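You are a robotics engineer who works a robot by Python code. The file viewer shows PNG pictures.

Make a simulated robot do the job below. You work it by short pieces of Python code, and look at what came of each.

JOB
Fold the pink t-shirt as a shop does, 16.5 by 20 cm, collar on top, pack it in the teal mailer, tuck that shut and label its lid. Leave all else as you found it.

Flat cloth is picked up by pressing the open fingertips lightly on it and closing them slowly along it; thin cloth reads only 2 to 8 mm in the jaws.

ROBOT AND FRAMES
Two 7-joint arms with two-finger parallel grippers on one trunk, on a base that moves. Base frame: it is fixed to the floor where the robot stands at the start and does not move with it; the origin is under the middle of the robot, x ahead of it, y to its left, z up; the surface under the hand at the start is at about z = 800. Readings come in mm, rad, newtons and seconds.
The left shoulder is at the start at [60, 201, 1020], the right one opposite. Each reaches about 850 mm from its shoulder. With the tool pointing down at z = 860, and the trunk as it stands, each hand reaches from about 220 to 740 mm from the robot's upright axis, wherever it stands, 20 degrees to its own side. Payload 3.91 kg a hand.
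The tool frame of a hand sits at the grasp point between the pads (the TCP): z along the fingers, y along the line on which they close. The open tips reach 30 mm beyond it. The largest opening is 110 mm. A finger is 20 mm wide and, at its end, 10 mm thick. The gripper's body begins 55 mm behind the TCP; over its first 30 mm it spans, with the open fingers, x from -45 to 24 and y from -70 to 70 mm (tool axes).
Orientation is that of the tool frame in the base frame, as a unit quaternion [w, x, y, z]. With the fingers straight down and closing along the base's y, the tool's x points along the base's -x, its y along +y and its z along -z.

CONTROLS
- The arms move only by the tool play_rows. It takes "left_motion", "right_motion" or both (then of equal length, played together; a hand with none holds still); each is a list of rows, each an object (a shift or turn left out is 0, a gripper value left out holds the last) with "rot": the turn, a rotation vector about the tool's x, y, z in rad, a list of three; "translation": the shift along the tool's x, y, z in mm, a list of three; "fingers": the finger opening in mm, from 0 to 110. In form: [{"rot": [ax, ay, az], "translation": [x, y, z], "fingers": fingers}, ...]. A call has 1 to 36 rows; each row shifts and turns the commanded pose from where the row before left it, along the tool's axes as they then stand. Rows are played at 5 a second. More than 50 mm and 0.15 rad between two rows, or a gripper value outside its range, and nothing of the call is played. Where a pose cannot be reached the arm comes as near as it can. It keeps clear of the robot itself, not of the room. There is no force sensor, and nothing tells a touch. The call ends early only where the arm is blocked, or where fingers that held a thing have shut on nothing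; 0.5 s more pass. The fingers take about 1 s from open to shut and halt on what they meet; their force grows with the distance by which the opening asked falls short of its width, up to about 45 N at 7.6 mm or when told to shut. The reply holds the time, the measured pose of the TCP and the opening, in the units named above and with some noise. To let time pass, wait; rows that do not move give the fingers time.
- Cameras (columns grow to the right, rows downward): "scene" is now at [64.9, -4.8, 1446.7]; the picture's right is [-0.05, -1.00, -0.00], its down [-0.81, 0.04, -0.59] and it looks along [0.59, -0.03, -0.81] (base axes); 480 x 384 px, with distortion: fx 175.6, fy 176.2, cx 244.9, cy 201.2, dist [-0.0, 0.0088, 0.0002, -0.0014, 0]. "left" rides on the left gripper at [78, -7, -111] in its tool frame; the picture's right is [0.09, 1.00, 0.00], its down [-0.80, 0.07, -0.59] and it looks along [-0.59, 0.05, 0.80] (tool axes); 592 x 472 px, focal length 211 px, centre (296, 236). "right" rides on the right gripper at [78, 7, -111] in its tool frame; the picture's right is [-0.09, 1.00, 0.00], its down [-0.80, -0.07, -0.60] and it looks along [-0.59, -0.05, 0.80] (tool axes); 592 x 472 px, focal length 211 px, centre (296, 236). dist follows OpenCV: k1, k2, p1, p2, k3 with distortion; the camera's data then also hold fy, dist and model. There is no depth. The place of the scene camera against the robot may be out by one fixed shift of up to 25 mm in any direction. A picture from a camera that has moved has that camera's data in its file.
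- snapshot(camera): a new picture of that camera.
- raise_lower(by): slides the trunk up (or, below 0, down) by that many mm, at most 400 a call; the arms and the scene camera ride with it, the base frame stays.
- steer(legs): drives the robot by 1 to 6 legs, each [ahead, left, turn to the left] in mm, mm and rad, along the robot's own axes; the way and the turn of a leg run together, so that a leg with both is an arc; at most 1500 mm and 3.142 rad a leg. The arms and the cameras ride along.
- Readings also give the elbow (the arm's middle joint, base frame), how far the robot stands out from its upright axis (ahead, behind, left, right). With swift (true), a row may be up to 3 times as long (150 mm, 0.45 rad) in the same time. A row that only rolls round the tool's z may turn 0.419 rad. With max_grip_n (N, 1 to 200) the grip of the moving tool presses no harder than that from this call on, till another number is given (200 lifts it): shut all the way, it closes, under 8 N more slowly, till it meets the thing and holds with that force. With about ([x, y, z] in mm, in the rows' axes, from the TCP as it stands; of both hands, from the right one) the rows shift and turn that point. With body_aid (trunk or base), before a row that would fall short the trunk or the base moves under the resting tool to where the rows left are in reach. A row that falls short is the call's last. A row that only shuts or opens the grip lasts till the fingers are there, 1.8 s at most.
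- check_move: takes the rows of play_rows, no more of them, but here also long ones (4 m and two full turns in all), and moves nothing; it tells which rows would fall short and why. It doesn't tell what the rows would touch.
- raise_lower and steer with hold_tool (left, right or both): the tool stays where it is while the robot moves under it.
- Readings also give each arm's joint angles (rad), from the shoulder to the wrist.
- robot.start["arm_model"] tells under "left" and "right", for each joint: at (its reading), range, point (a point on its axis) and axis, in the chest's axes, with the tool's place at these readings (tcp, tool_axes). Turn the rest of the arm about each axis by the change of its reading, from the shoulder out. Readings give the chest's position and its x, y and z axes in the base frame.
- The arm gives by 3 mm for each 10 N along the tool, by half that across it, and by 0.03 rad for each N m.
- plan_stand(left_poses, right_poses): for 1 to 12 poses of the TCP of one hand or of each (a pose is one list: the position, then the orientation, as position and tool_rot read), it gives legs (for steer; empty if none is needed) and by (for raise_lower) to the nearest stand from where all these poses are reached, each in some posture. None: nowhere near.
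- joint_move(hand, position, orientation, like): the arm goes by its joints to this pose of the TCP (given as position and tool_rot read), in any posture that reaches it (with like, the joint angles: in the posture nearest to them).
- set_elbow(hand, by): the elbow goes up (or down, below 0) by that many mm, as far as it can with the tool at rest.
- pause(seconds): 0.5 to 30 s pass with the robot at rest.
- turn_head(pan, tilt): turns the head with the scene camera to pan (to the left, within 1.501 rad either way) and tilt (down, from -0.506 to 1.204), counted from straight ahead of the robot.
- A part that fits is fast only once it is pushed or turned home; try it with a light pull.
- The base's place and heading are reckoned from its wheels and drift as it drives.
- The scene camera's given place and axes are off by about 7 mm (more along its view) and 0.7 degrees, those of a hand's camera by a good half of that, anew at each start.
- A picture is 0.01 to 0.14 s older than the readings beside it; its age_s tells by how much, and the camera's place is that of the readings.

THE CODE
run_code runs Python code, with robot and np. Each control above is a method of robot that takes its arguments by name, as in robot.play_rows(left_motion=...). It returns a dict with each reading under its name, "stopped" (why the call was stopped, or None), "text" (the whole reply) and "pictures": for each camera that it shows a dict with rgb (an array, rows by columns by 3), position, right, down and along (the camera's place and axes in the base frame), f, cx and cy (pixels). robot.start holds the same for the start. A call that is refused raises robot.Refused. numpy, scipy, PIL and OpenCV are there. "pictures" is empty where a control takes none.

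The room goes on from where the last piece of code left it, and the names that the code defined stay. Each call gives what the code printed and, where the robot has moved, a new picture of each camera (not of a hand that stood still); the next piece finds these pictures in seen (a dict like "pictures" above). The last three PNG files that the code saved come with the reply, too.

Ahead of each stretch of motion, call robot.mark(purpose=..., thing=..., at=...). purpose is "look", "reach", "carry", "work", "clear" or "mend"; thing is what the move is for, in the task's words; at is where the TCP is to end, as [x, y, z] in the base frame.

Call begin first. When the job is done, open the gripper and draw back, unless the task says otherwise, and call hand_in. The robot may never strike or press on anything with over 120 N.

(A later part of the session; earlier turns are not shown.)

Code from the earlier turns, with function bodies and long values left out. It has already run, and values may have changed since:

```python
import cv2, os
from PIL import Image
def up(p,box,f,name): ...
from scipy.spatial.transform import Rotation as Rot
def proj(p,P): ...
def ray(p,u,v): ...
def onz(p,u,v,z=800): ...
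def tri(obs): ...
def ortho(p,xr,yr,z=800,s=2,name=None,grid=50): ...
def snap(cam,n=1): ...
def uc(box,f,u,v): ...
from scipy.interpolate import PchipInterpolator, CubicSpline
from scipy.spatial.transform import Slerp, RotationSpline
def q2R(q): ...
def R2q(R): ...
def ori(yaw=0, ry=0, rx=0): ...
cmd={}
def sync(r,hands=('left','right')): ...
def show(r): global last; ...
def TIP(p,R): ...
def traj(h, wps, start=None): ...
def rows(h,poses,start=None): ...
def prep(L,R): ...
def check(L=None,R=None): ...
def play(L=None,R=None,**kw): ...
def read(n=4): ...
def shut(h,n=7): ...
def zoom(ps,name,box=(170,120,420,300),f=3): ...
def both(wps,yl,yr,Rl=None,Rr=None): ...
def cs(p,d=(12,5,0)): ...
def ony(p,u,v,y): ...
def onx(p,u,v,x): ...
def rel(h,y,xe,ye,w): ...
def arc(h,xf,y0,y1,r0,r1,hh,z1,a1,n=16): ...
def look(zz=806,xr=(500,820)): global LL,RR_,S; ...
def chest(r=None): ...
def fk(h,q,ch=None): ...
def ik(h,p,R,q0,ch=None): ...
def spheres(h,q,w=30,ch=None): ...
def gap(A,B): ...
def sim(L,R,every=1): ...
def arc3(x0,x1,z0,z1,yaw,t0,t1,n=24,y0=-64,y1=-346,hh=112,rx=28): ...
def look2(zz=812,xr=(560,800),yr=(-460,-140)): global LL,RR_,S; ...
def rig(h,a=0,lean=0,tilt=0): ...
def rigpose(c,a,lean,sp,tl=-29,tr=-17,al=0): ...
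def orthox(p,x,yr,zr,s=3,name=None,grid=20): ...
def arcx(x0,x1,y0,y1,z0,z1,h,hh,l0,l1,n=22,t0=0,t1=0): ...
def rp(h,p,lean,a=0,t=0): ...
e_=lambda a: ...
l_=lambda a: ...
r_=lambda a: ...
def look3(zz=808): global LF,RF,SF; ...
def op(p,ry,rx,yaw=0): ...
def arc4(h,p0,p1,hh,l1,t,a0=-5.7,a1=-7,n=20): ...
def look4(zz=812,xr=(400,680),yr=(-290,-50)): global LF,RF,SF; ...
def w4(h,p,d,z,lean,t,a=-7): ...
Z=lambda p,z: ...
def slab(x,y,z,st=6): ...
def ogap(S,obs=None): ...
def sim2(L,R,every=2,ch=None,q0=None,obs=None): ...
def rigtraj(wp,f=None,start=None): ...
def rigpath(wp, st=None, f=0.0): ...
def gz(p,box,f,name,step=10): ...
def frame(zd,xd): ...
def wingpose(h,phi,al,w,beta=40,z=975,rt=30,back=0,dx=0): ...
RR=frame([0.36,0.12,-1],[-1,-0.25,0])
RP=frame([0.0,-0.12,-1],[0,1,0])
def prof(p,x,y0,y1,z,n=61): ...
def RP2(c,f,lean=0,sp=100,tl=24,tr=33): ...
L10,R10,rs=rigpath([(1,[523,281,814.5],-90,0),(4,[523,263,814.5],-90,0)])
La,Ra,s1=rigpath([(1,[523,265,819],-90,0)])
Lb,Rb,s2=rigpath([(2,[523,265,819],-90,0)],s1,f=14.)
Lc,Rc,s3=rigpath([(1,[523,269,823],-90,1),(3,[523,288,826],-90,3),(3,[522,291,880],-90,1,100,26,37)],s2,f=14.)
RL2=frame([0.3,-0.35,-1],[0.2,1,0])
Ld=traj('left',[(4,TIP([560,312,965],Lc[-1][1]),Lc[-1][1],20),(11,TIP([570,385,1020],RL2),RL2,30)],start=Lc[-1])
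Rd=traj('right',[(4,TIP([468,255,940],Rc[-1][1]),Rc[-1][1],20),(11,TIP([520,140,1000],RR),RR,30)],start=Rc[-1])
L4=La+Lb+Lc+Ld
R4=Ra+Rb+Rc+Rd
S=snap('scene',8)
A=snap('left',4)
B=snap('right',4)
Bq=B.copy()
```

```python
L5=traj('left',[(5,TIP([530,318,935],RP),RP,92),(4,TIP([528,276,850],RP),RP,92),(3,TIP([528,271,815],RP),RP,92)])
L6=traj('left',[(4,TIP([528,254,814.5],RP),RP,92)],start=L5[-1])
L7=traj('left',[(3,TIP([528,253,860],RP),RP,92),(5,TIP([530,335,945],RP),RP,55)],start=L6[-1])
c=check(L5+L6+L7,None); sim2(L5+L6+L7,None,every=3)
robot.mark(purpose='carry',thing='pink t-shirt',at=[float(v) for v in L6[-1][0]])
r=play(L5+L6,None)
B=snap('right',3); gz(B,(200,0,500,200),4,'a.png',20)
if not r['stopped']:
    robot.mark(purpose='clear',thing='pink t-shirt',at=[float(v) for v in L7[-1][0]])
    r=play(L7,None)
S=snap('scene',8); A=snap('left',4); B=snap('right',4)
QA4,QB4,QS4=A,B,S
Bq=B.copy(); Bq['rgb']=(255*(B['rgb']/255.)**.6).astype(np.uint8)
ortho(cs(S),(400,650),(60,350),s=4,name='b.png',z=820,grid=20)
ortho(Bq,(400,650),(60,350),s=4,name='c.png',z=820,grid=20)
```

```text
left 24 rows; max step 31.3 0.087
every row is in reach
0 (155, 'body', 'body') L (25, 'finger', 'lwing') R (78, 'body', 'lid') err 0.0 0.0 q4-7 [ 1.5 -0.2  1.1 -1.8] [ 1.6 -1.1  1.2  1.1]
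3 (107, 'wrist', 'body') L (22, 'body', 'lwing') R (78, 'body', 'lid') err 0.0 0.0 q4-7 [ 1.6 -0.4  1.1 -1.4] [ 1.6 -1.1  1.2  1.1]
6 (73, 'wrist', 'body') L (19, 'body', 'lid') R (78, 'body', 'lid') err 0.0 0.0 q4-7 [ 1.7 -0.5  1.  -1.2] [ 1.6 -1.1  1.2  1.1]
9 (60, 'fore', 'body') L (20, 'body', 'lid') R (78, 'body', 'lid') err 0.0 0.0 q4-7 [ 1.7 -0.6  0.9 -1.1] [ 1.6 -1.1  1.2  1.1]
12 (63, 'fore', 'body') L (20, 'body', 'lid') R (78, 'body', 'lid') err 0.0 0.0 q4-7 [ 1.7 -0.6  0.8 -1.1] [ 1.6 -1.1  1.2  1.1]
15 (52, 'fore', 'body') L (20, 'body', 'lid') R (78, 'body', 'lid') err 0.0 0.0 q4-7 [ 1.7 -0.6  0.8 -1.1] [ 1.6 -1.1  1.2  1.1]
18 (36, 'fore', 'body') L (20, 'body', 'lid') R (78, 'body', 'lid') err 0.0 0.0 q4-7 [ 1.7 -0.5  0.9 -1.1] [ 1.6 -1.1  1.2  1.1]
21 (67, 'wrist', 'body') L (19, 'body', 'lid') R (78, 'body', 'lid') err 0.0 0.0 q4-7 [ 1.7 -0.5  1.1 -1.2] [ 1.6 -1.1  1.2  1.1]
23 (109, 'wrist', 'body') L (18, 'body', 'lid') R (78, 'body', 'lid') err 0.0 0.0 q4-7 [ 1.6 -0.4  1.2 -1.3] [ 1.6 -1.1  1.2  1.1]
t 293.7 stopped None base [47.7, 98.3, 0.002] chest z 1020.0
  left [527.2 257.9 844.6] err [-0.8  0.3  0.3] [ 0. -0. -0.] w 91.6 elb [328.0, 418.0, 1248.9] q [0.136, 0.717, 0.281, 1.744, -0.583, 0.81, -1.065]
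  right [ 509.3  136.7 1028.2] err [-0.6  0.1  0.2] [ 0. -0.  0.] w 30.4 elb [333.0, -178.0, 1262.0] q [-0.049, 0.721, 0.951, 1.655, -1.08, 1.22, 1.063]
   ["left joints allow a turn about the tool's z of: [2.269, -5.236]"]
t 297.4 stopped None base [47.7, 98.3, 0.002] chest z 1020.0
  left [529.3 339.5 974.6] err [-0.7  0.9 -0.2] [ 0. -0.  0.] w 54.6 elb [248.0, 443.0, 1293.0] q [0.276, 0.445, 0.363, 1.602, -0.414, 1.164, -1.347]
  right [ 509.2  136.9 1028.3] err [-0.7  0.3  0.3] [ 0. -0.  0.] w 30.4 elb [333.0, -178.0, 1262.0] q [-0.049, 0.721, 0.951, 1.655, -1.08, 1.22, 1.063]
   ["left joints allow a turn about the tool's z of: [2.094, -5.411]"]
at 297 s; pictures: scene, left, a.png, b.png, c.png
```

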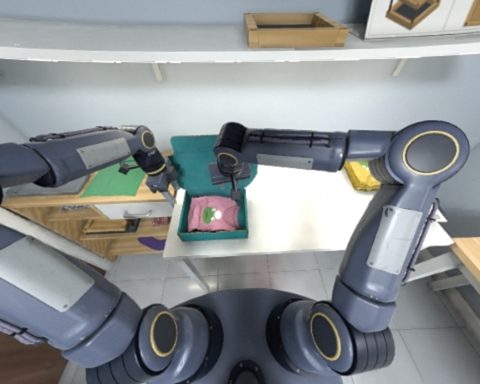

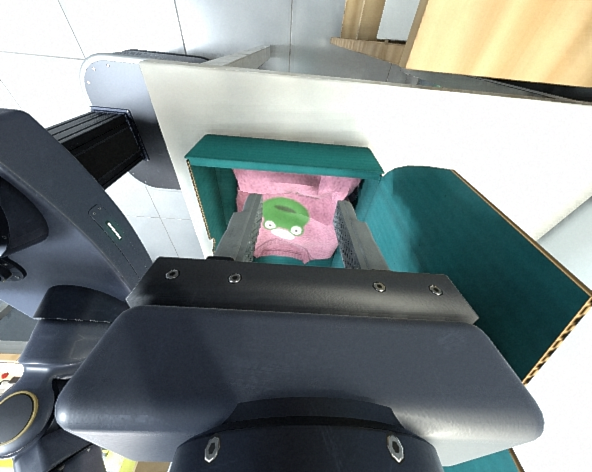

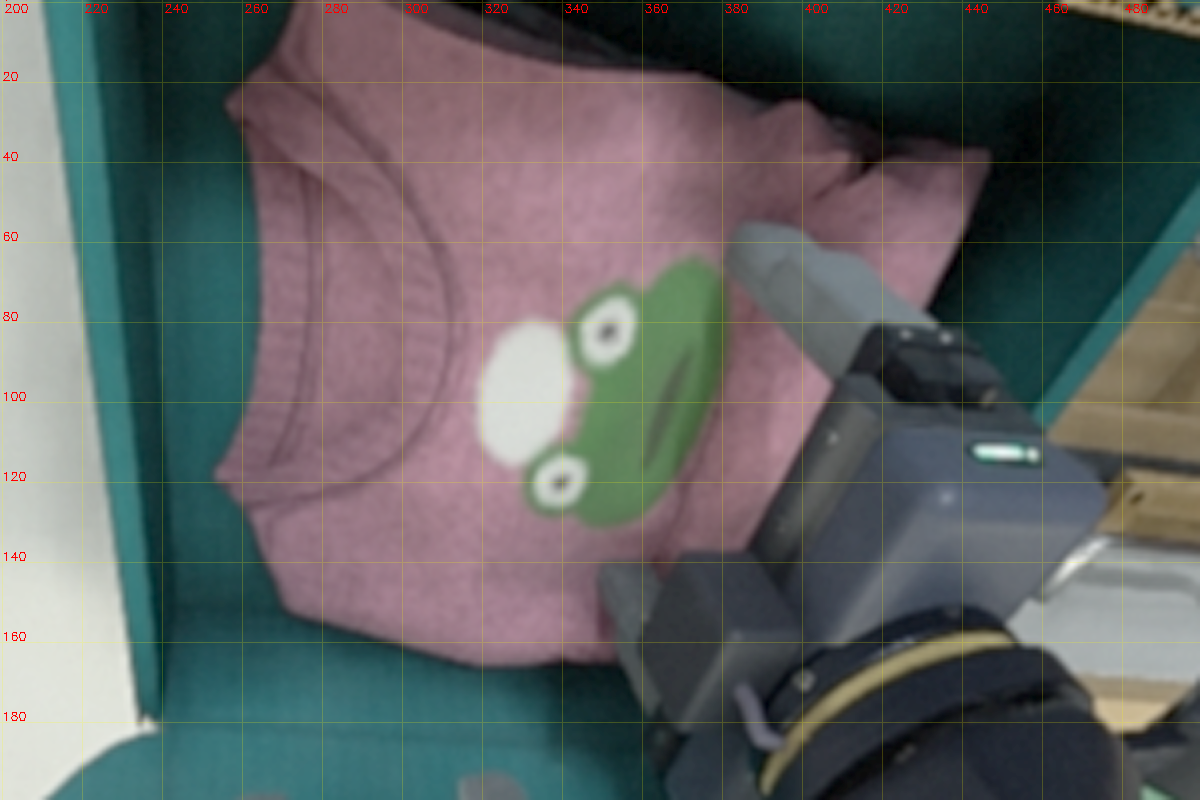

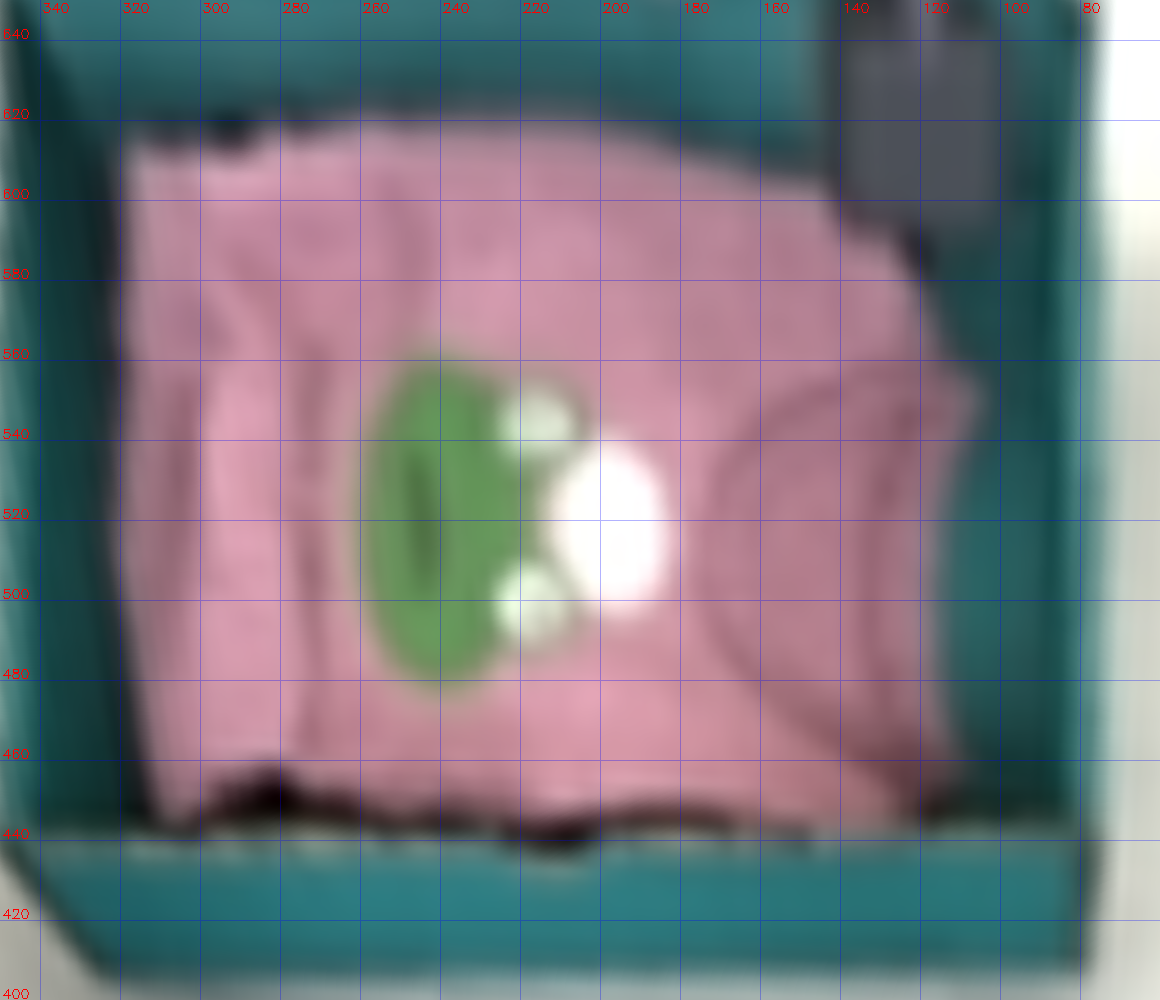

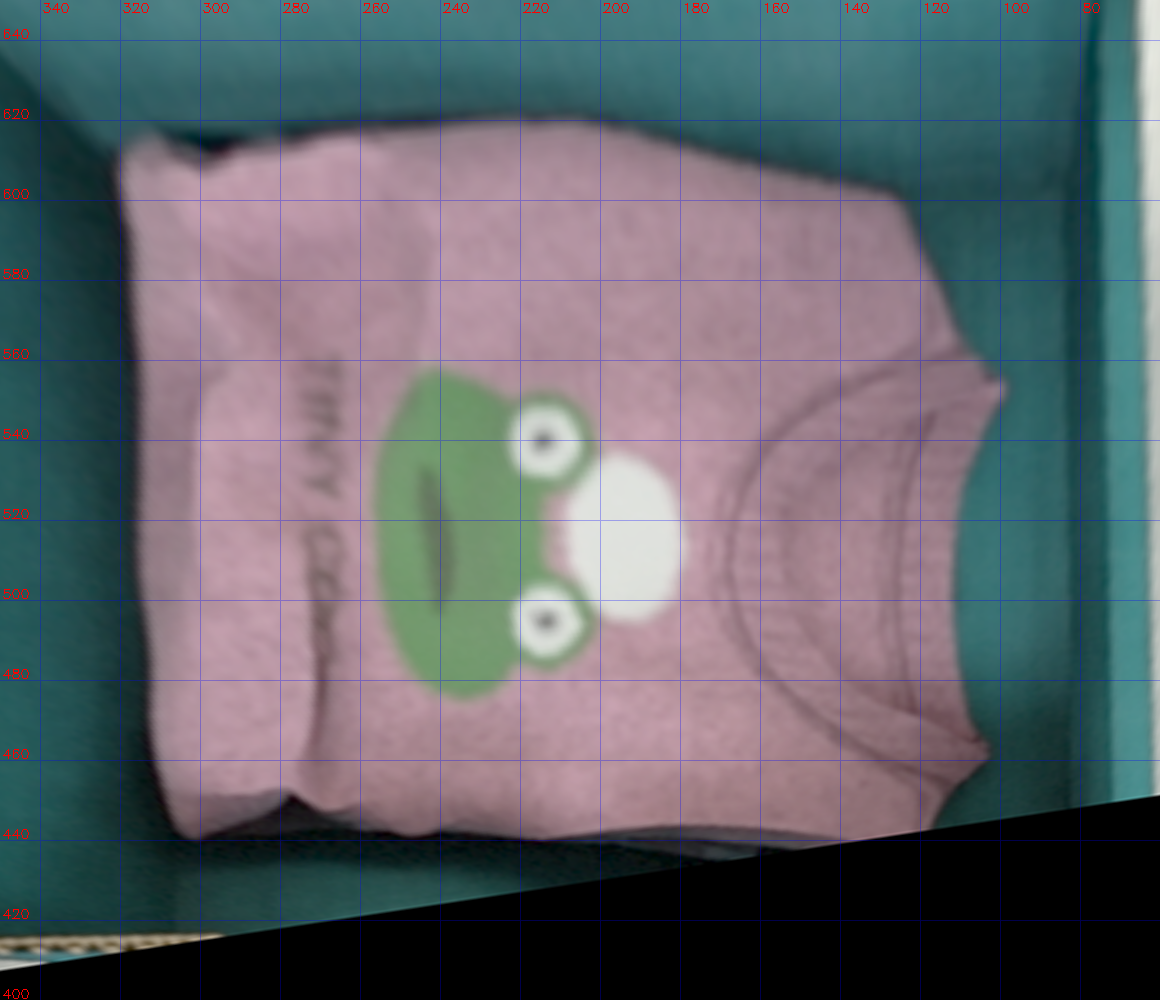

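```python
FX,FYR,FYL,WW=620.,83.5,321.5,57.
def wingpose(h,phi,al,w,gp=0,back=0,beta=48,z=975,rt=27,dx=0):
    sg=1 if h=='right' else -1; F=np.array([FX+dx,FYR if h=='right' else FYL])
    ph,a,b=np.radians([phi,al,beta])
    u=np.array([-np.sin(ph),-sg*np.cos(ph)]); n=np.array([np.cos(ph),-sg*np.sin(ph)])
    d=np.array([np.sin(a),sg*np.cos(a)]); e=np.array([np.cos(a),-sg*np.sin(a)])
    tip=F+u*WW+n*1.5+d*(WW-rt) if al>=phi else F+u*rt+n*1.5
    c=tip+e*(gp-w/2)-d*(back+10*np.sin(b))
    R_=frame([d[0]*np.cos(b),d[1]*np.cos(b),-np.sin(b)],[0,0,-1])
    return [TIP([c[0],c[1],z+back*.5],R_),R_,w]
pL=wingpose('left',2,12,36,13,42); pR=wingpose('right',4,12,36,13,42)
print(np.degrees((cmd['left'][1].inv()*pL[1]).magnitude()),np.degrees((cmd['right'][1].inv()*pR[1]).magnitude()))
mid=lambda h,p,t:Slerp([0,1],Rot.concatenate([cmd[h][1],p[1]]))(t)
L11=traj('left',[(6,TIP([565,392,990],mid('left',pL,.55)),mid('left',pL,.55),42),(5,*pL)])
R11=traj('right',[(6,TIP([562,28,1000],mid('right',pR,.55)),mid('right',pR,.55),34),(5,*pR)])
c=check(L11,R11); q=sim2(L11,R11,every=1)
def wingseq(h):
    W_=[wingpose(h,3,16,26,6)]
    ks=np.array([[3,16,26,6],[3,32,20,0],[28,58,20,0],[56,85,20,0],[86,86,20,0],[116,86,22,0]],float); T=[0,3,7,11,15,19]
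    X=PchipInterpolator(T,ks)(np.arange(1,20))
    return [wingpose(h,*v) for v in X]
Li=traj('left',[(3,*wingpose('left',3,16,26,6))],start=L11[-1])+wingseq('left'); Ri=traj('right',[(3,*wingpose('right',3,16,26,6))],start=R11[-1])+wingseq('right')
print('--'); sim2(Li,Ri,every=2,q0=q); print(check(L11+Li,R11+Ri)['text'])
```

```text
37.087471317498185 66.77628646018437
left 11 rows; max step 19.2 0.059
right 11 rows; max step 28.4 0.107
every row is in reach
0 (156, 'body', 'body') L (16, 'body', 'lid') R (71, 'body', 'lid') err 0.0 0.0 q4-7 [ 1.6 -0.4  1.2 -1.4] [ 1.7 -1.1  1.1  0.9]
1 (200, 'body', 'body') L (19, 'body', 'lwing') R (70, 'finger', 'rwing') err 0.0 0.0 q4-7 [ 1.5 -0.3  1.2 -1.5] [ 1.8 -1.   1.1  0.7]
2 (243, 'body', 'body') L (25, 'body', 'lwing') R (61, 'finger', 'rwing') err 0.0 0.0 q4-7 [ 1.5 -0.2  1.3 -1.5] [ 1.8 -1.   1.   0.6]
3 (279, 'upper', 'upper') L (29, 'finger', 'lwing') R (51, 'finger', 'rwing') err 0.0 0.0 q4-7 [ 1.4 -0.2  1.3 -1.6] [ 1.8 -1.   1.   0.4]
4 (279, 'upper', 'upper') L (25, 'finger', 'lwing') R (43, 'finger', 'rwing') err 0.0 0.0 q4-7 [ 1.4 -0.1  1.3 -1.6] [ 1.8 -0.9  1.   0.2]
5 (279, 'upper', 'upper') L (23, 'finger', 'lwing') R (36, 'finger', 'rwing') err 0.0 0.0 q4-7 [ 1.3 -0.1  1.3 -1.6] [ 1.7 -0.9  1.   0. ]
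6 (279, 'upper', 'upper') L (19, 'finger', 'lwing') R (30, 'finger', 'rwing') err 0.0 0.0 q4-7 [ 1.3 -0.   1.3 -1.6] [ 1.7 -0.9  1.  -0.1]
7 (279, 'upper', 'upper') L (17, 'finger', 'lwing') R (25, 'finger', 'rwing') err 0.0 0.0 q4-7 [ 1.2  0.   1.3 -1.6] [ 1.6 -0.9  1.  -0.3]
8 (279, 'upper', 'upper') L (16, 'finger', 'lwing') R (22, 'finger', 'rwing') err 0.0 0.0 q4-7 [ 1.2  0.   1.4 -1.7] [ 1.6 -0.9  1.1 -0.4]
9 (279, 'upper', 'upper') L (17, 'finger', 'lwing') R (22, 'finger', 'rwing') err 0.0 0.0 q4-7 [ 1.2  0.1  1.4 -1.7] [ 1.5 -0.9  1.1 -0.6]
10 (279, 'upper', 'upper') L (18, 'finger', 'lwing') R (21, 'finger', 'rwing') err 0.0 0.0 q4-7 [ 1.1  0.1  1.4 -1.7] [ 1.4 -0.8  1.2 -0.7]
--
0 (279, 'upper', 'upper') L (6, 'finger', 'lwing') R (8, 'finger', 'rwing') err 0.0 0.0 q4-7 [ 1.2  0.1  1.3 -1.6] [ 1.4 -0.9  1.2 -0.7]
2 (279, 'upper', 'upper') L (-4, 'finger', 'lwing') R (-2, 'finger', 'rwing') err 0.0 0.0 q4-7 [ 1.3  0.1  1.2 -1.6] [ 1.5 -0.9  1.1 -0.6]
4 (279, 'upper', 'upper') L (-8, 'finger', 'lwing') R (-5, 'finger', 'rwing') err 0.0 0.0 q4-7 [ 1.4  0.2  1.  -1.5] [ 1.6 -1.   0.9 -0.4]
6 (275, 'finger', 'finger') L (-7, 'finger', 'lwing') R (-5, 'finger', 'rwing') err 0.0 0.0 q4-7 [ 1.5  0.2  0.8 -1.3] [ 1.7 -1.1  0.8 -0. ]
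8 (246, 'body', 'body') L (-8, 'finger', 'lwing') R (-8, 'finger', 'rwing') err 0.0 0.0 q4-7 [ 1.7  0.2  0.6 -1.2] [ 1.8 -1.2  0.6  0.4]
10 (206, 'body', 'body') L (2, 'finger', 'lwing') R (3, 'finger', 'rwing') err 0.0 0.0 q4-7 [ 1.8  0.1  0.4 -0.8] [ 1.9 -1.5  0.7  0.9]
12 (164, 'body', 'body') L (13, 'finger', 'lwing') R (13, 'finger', 'rwing') err 0.0 0.0 q4-7 [ 1.9 -0.2  0.2 -0.1] [ 1.9 -1.6  0.9  1.4]
14 (136, 'body', 'body') L (22, 'finger', 'lwing') R (22, 'finger', 'rwing') err 0.0 0.0 q4-7 [ 2.  -0.4  0.2  0.1] [ 1.9 -1.6  0.9  1.5]
16 (108, 'body', 'body') L (27, 'finger', 'lwing') R (27, 'finger', 'rwing') err 0.0 0.0 q4-7 [ 2.  -0.4  0.2  0.2] [ 1.9 -1.6  1.   1.5]
18 (86, 'body', 'body') L (29, 'finger', 'lwing') R (29, 'finger', 'rwing') err 0.0 0.0 q4-7 [ 2.  -0.4  0.2  0.3] [ 1.9 -1.6  1.   1.5]
20 (71, 'body', 'body') L (28, 'finger', 'lid') R (28, 'finger', 'lid') err 0.0 0.0 q4-7 [ 2.  -0.4  0.2  0.3] [ 1.8 -1.6  1.   1.5]
21 (63, 'body', 'body') L (27, 'finger', 'lid') R (27, 'finger', 'lid') err 0.0 0.0 q4-7 [ 2.  -0.4  0.2  0.3] [ 1.8 -1.6  1.   1.5]
left 33 rows; max step 19.2 0.152
right 33 rows; max step 28.4 0.152
every row is in reach
every row is in reach
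at 297 s; pictures: scene
```

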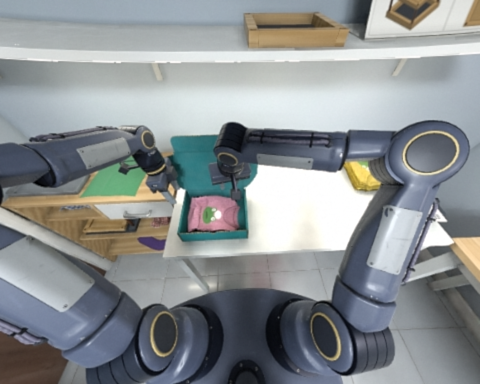

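```python
robot.mark(purpose='reach',thing='teal mailer',at=[float(v) for v in pL[0]])
r=play(L11,R11)
A=snap('left',3); B=snap('right',3); WA,WB=A,B
def lidpts(th=90,phl=2,phr=4,psi=0,HX=620.,HZ=867.,yl=321.5,yr=83.5):
    t=np.radians(th); s=np.array([-np.cos(t),0,np.sin(t)]); n=np.array([-np.sin(t),0,-np.cos(t)]); H=np.array([HX,0,HZ]); Y=np.array([0,1.,0]); P={}
    P['lid']=[H+Y*yr,H+Y*yr+s*198,H+Y*yl+s*198,H+Y*yl]
    for nm,y,sg,ph in(('lw',yl,1,phl),('rw',yr,-1,phr)):
        u=Y*sg*np.cos(np.radians(ph))+n*np.sin(np.radians(ph))
        P[nm]=[H+Y*y+s*a+u*b for a,b in[(0,0),(10,20),(35,40),(85,57),(178,57),(190,0)]]
    f=s*np.cos(np.radians(psi))+n*np.sin(np.radians(psi))
    P['flap']=[H+s*198+Y*y+f*b for y,b in[(yr+4,0),(yr+4,60),(yl-4,60),(yl-4,0)]]
    return P
def overlay(p,P,name,f=2,box=None):
    im=cv2.resize((255*(p['rgb']/255.)**.75).astype(np.uint8),None,fx=f,fy=f,interpolation=cv2.INTER_CUBIC).copy()
    for k,v in P.items():
        v=np.array(v); pts=np.concatenate([np.linspace(v[i],v[i+1],12) for i in range(len(v)-1)])
        ok=((pts-p['position'])@p['along'])>5
        uv=((proj(p,pts)+.5)*f)
        for i in range(len(uv)-1):
            if ok[i] and ok[i+1]: cv2.line(im,tuple(int(a) for a in uv[i]),tuple(int(a) for a in uv[i+1]),(255,60,0),1,cv2.LINE_AA)
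    if box: im=im[box[1]*f:box[3]*f,box[0]*f:box[2]*f]
    Image.fromarray(im).save(name)
overlay(A,lidpts(),'a.png',3,(120,30,480,330)); overlay(B,lidpts(),'b.png',3,(120,30,480,330))
```

```text
t 300.2 stopped None base [47.7, 98.3, 0.002] chest z 1019.2
  left [ 605.8  416.3 1018.1] err [-0.6  0.2 -0.2] [-0.  0. -0.] w 36.2 elb [272.0, 505.0, 1233.0] q [0.623, 0.642, 0.466, 1.122, 0.122, 1.382, -1.655]
  right [ 603.5  -11.4 1018.3] err [-0.9 -0.3  0. ] [-0. -0. -0.] w 36.6 elb [335.0, -338.0, 1109.0] q [0.707, 1.061, 1.475, 1.436, -0.855, 1.206, -0.728]
   ["left joints allow a turn about the tool's z of: [1.92, -5.061]", "right joints allow a turn about the tool's z of: [4.538, -2.443]"]
at 300 s; pictures: scene, right, left, a.png, b.png
```

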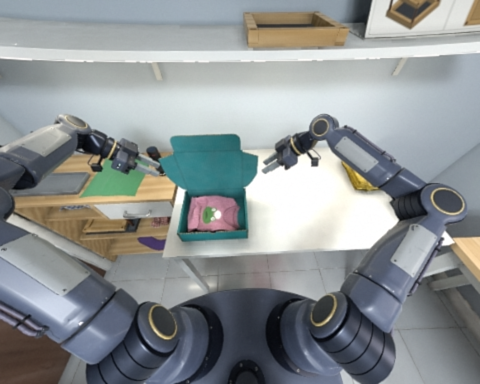

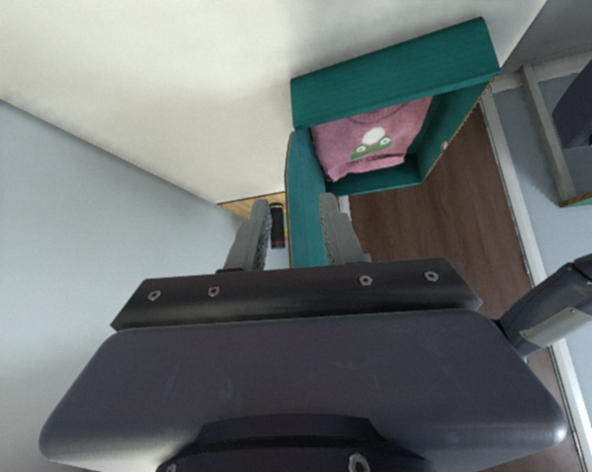

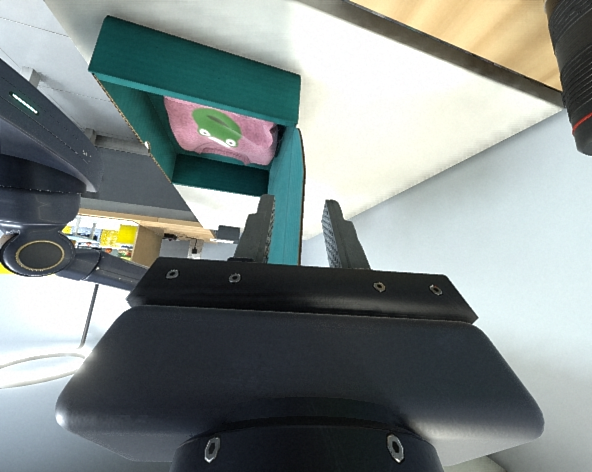

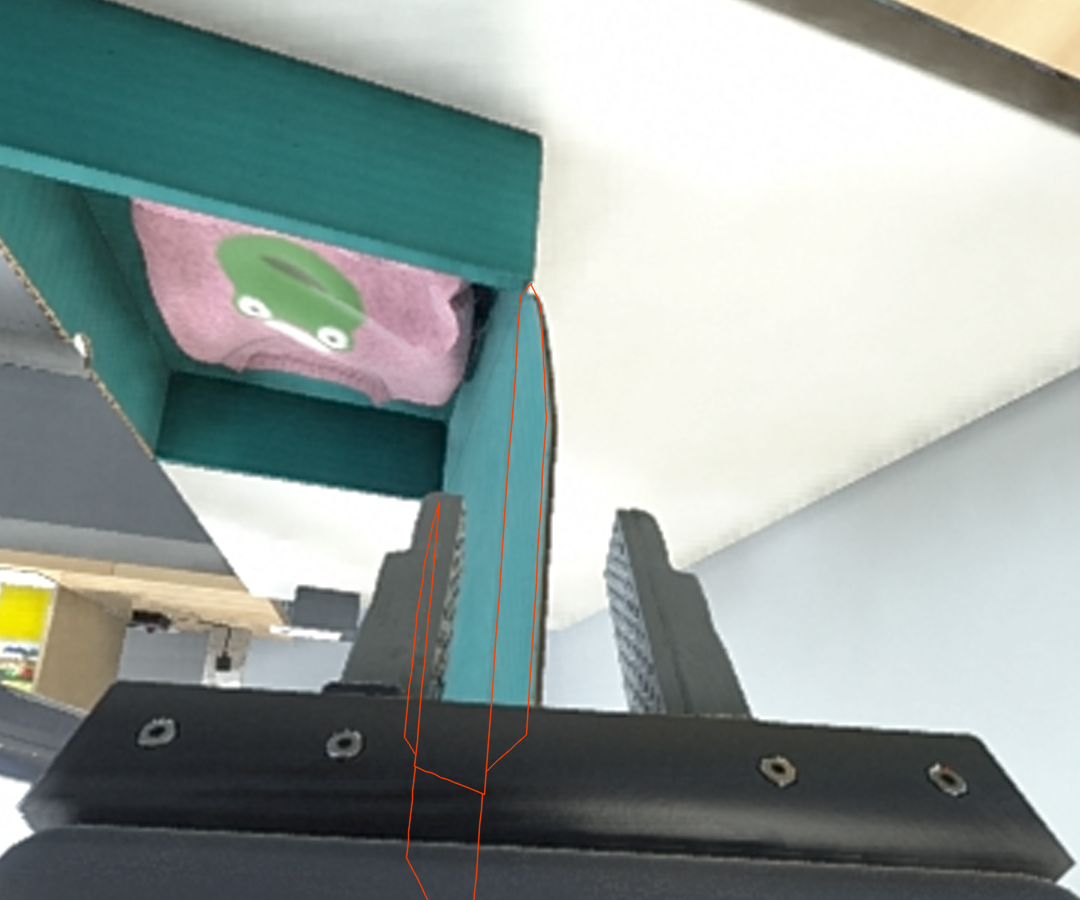

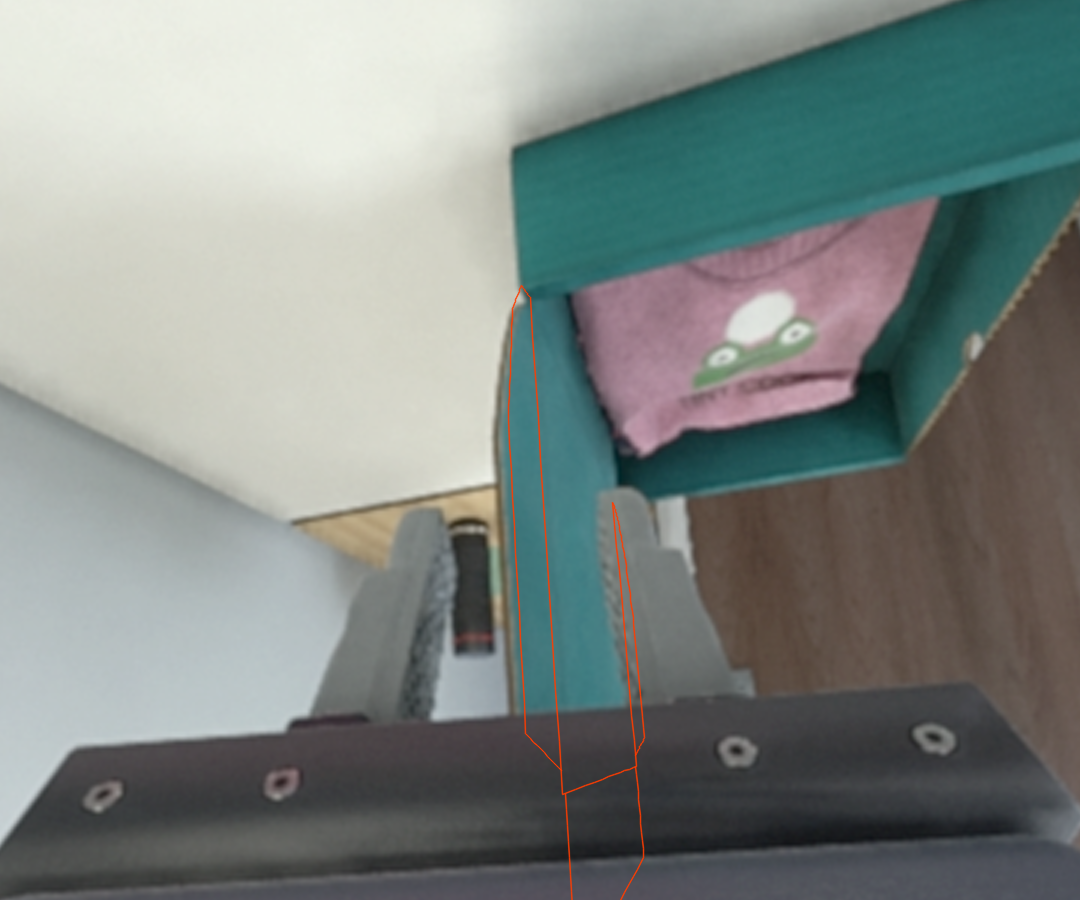

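```python
FX=622.5
def wingseq(h):
    ks=np.array([[2,16,26,6],[2,31,20,0],[28,58,20,0],[56,85,20,0],[86,86,20,0],[116,86,22,0]],float); T=[0,3,8,13,17,21]
    X=PchipInterpolator(T,ks)(np.arange(1,22))
    return [wingpose(h,*v) for v in X]
Li=traj('left',[(4,*wingpose('left',2,16,26,6))])+wingseq('left'); Ri=traj('right',[(4,*wingpose('right',2,16,26,6))])+wingseq('right')
c=check(Li,Ri)
robot.mark(purpose='work',thing='teal mailer',at=[float(v) for v in Li[-1][0]])
r=play(Li,Ri)
A=snap('left',3); B=snap('right',3); S=snap('scene',6)
P=lidpts(90,116,116,HX=622)
overlay(A,P,'a.png',2); overlay(B,P,'b.png',2); overlay(cs(S),P,'c.png',6,(130,110,300,260))
```

```text
left 25 rows; max step 12.0 0.122
right 25 rows; max step 12.1 0.122
every row is in reach
t 305.7 stopped None base [47.7, 98.3, 0.002] chest z 1019.3
  left [568.7 304.4 996.9] err [-0.7  2.4 -0.4] [-0.  0. -0.] w 20.2 elb [188.0, 345.0, 1345.0] q [-0.721, 0.321, -0.723, 2.016, -0.45, 0.171, 0.319]
  right [569.6 101.5 997.1] err [ 0.2 -1.5 -0.2] [ 0. -0.  0.] w 20.2 elb [334.0, -183.1, 1259.0] q [-0.023, 0.723, 0.813, 1.829, -1.616, 1.042, 1.531]
   ["left joints allow a turn about the tool's z of: [4.014, -4.189]", "right joints allow a turn about the tool's z of: [1.396, -4.538]"]
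at 306 s; pictures: scene, right, left, a.png, b.png, c.png
```

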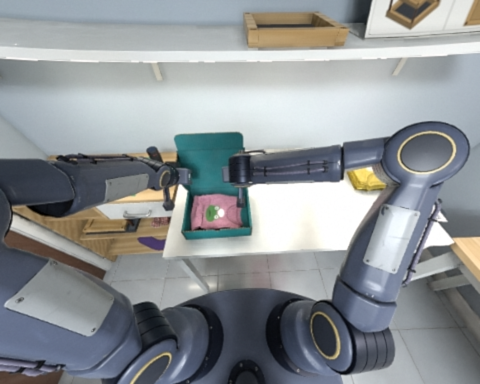

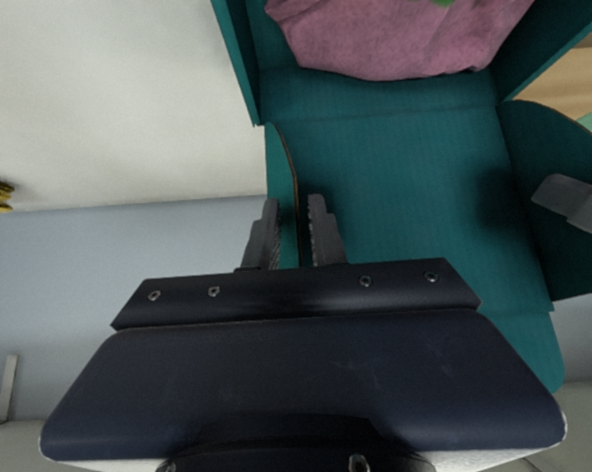

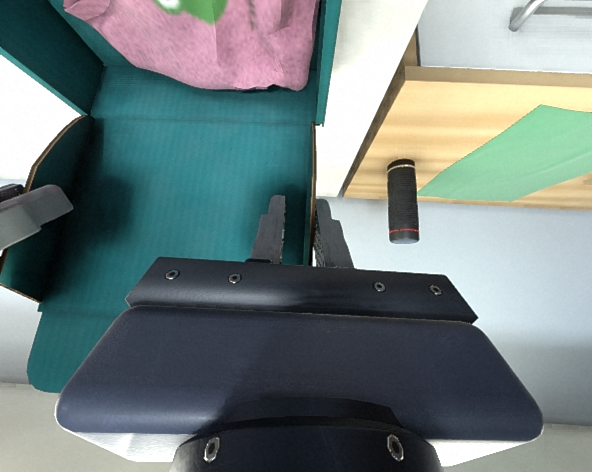

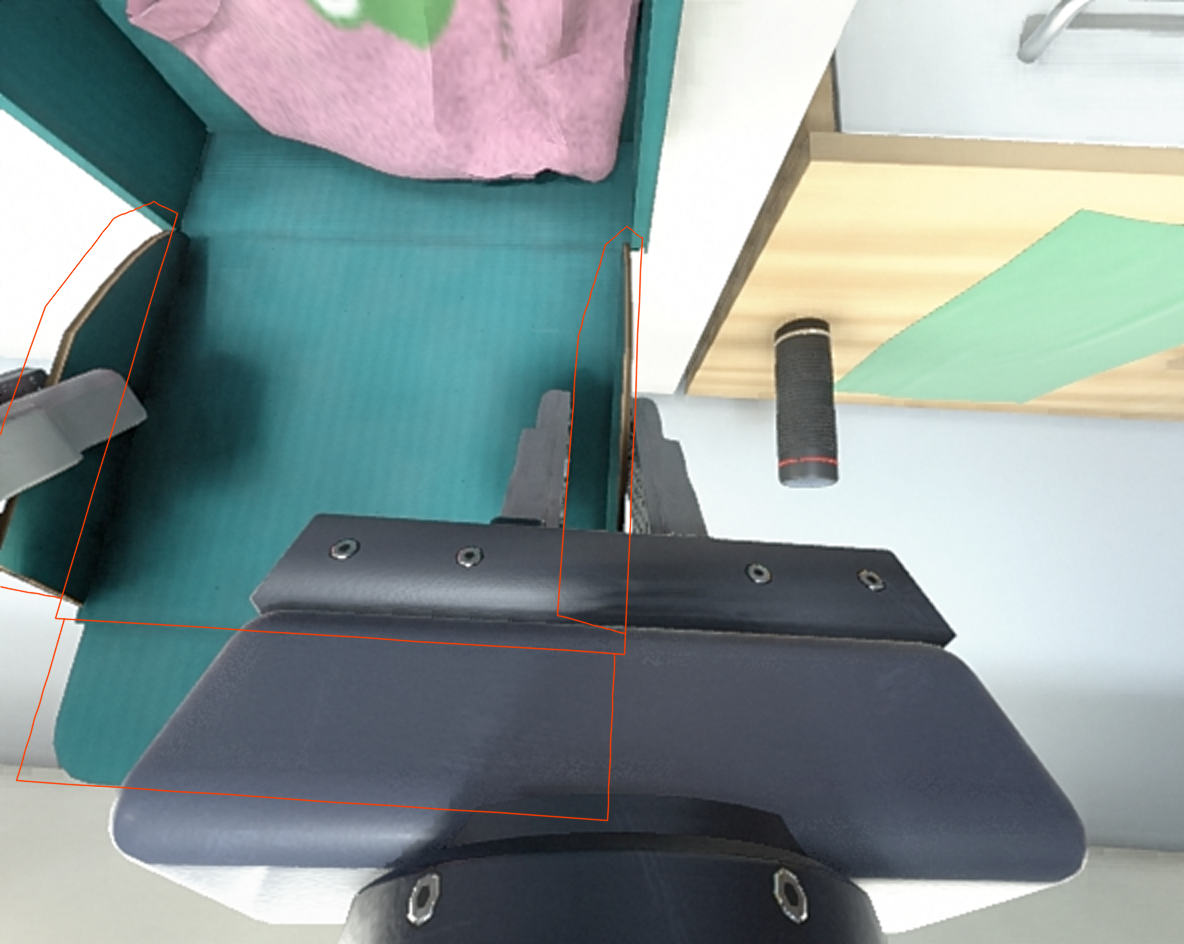

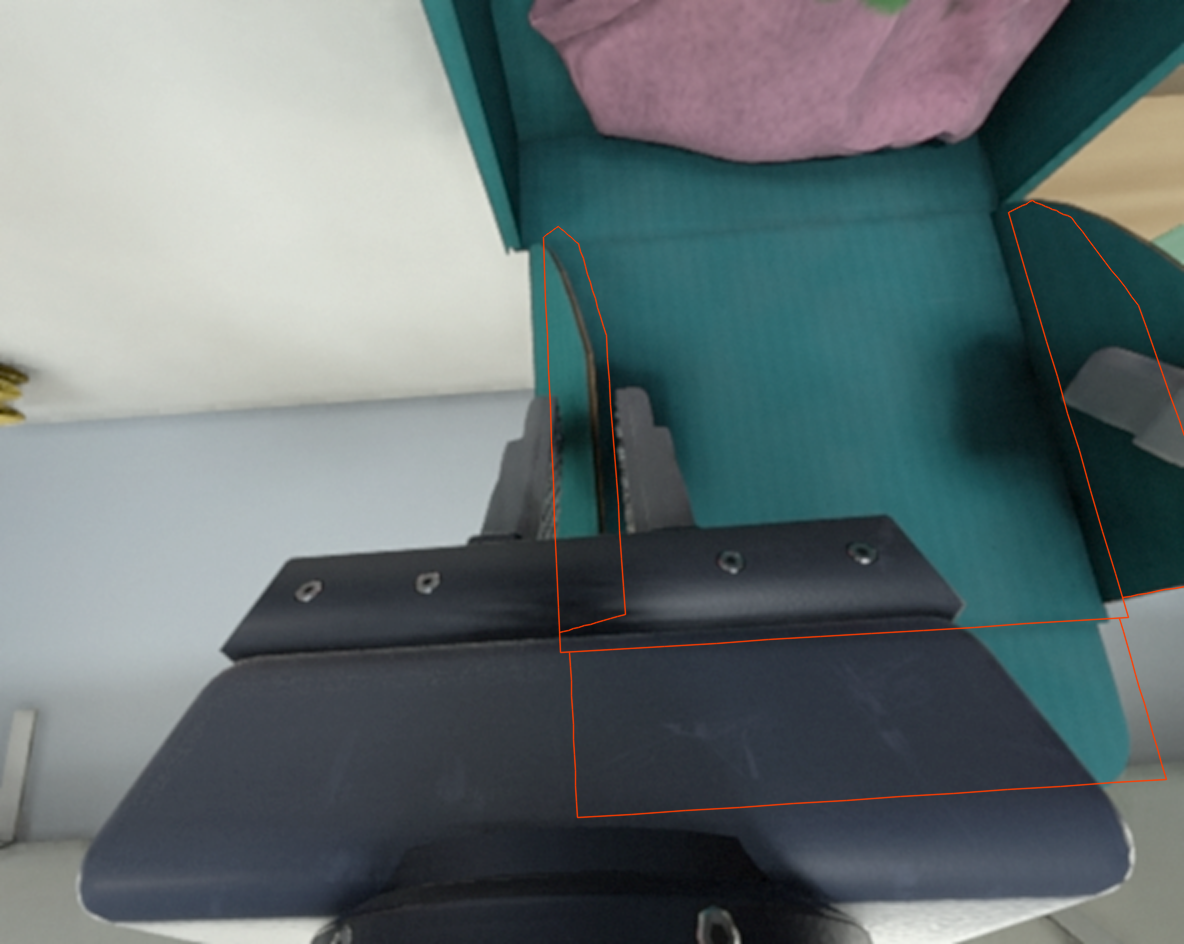

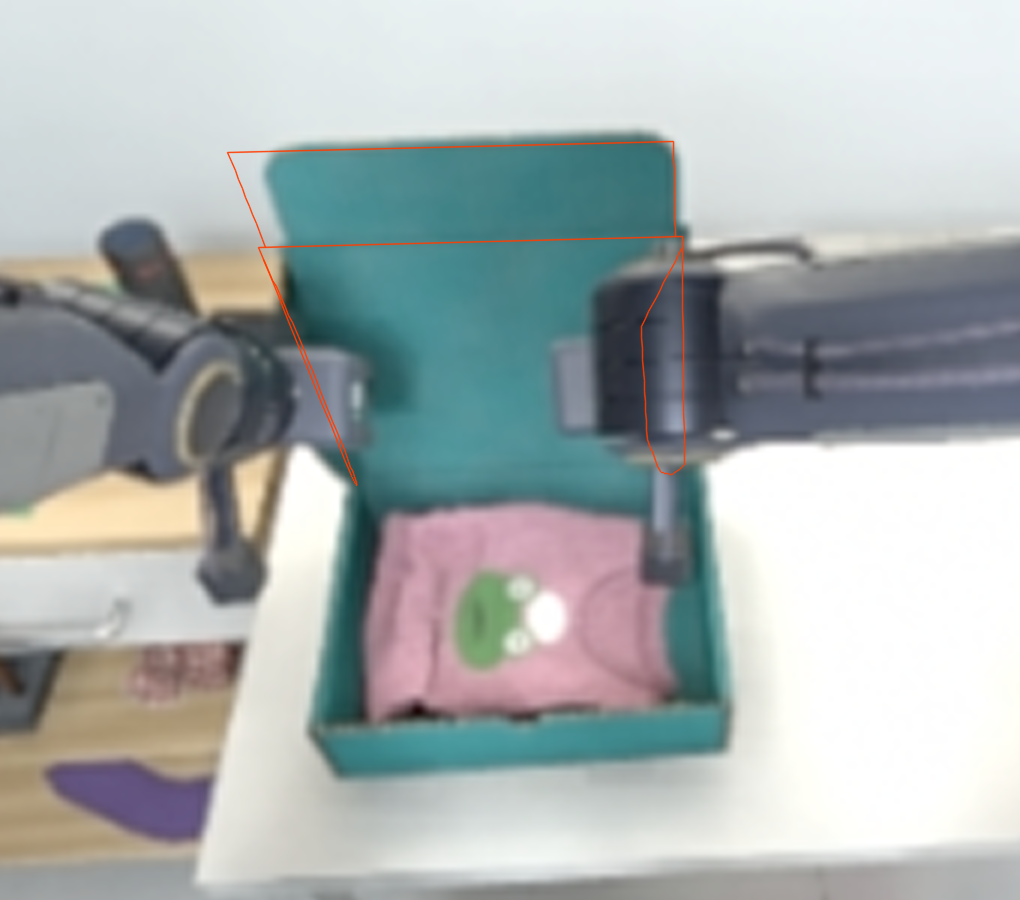

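```python
GA,GB,GS=A,B,S
gz(GA,(0,40,350,400),3,'a.png',20); gz(GB,(230,40,592,400),3,'b.png',20); gz(GS,(165,120,265,250),8,'c.png',10)
```

```text
at 306 s; pictures: a.png, b.png, c.png
```

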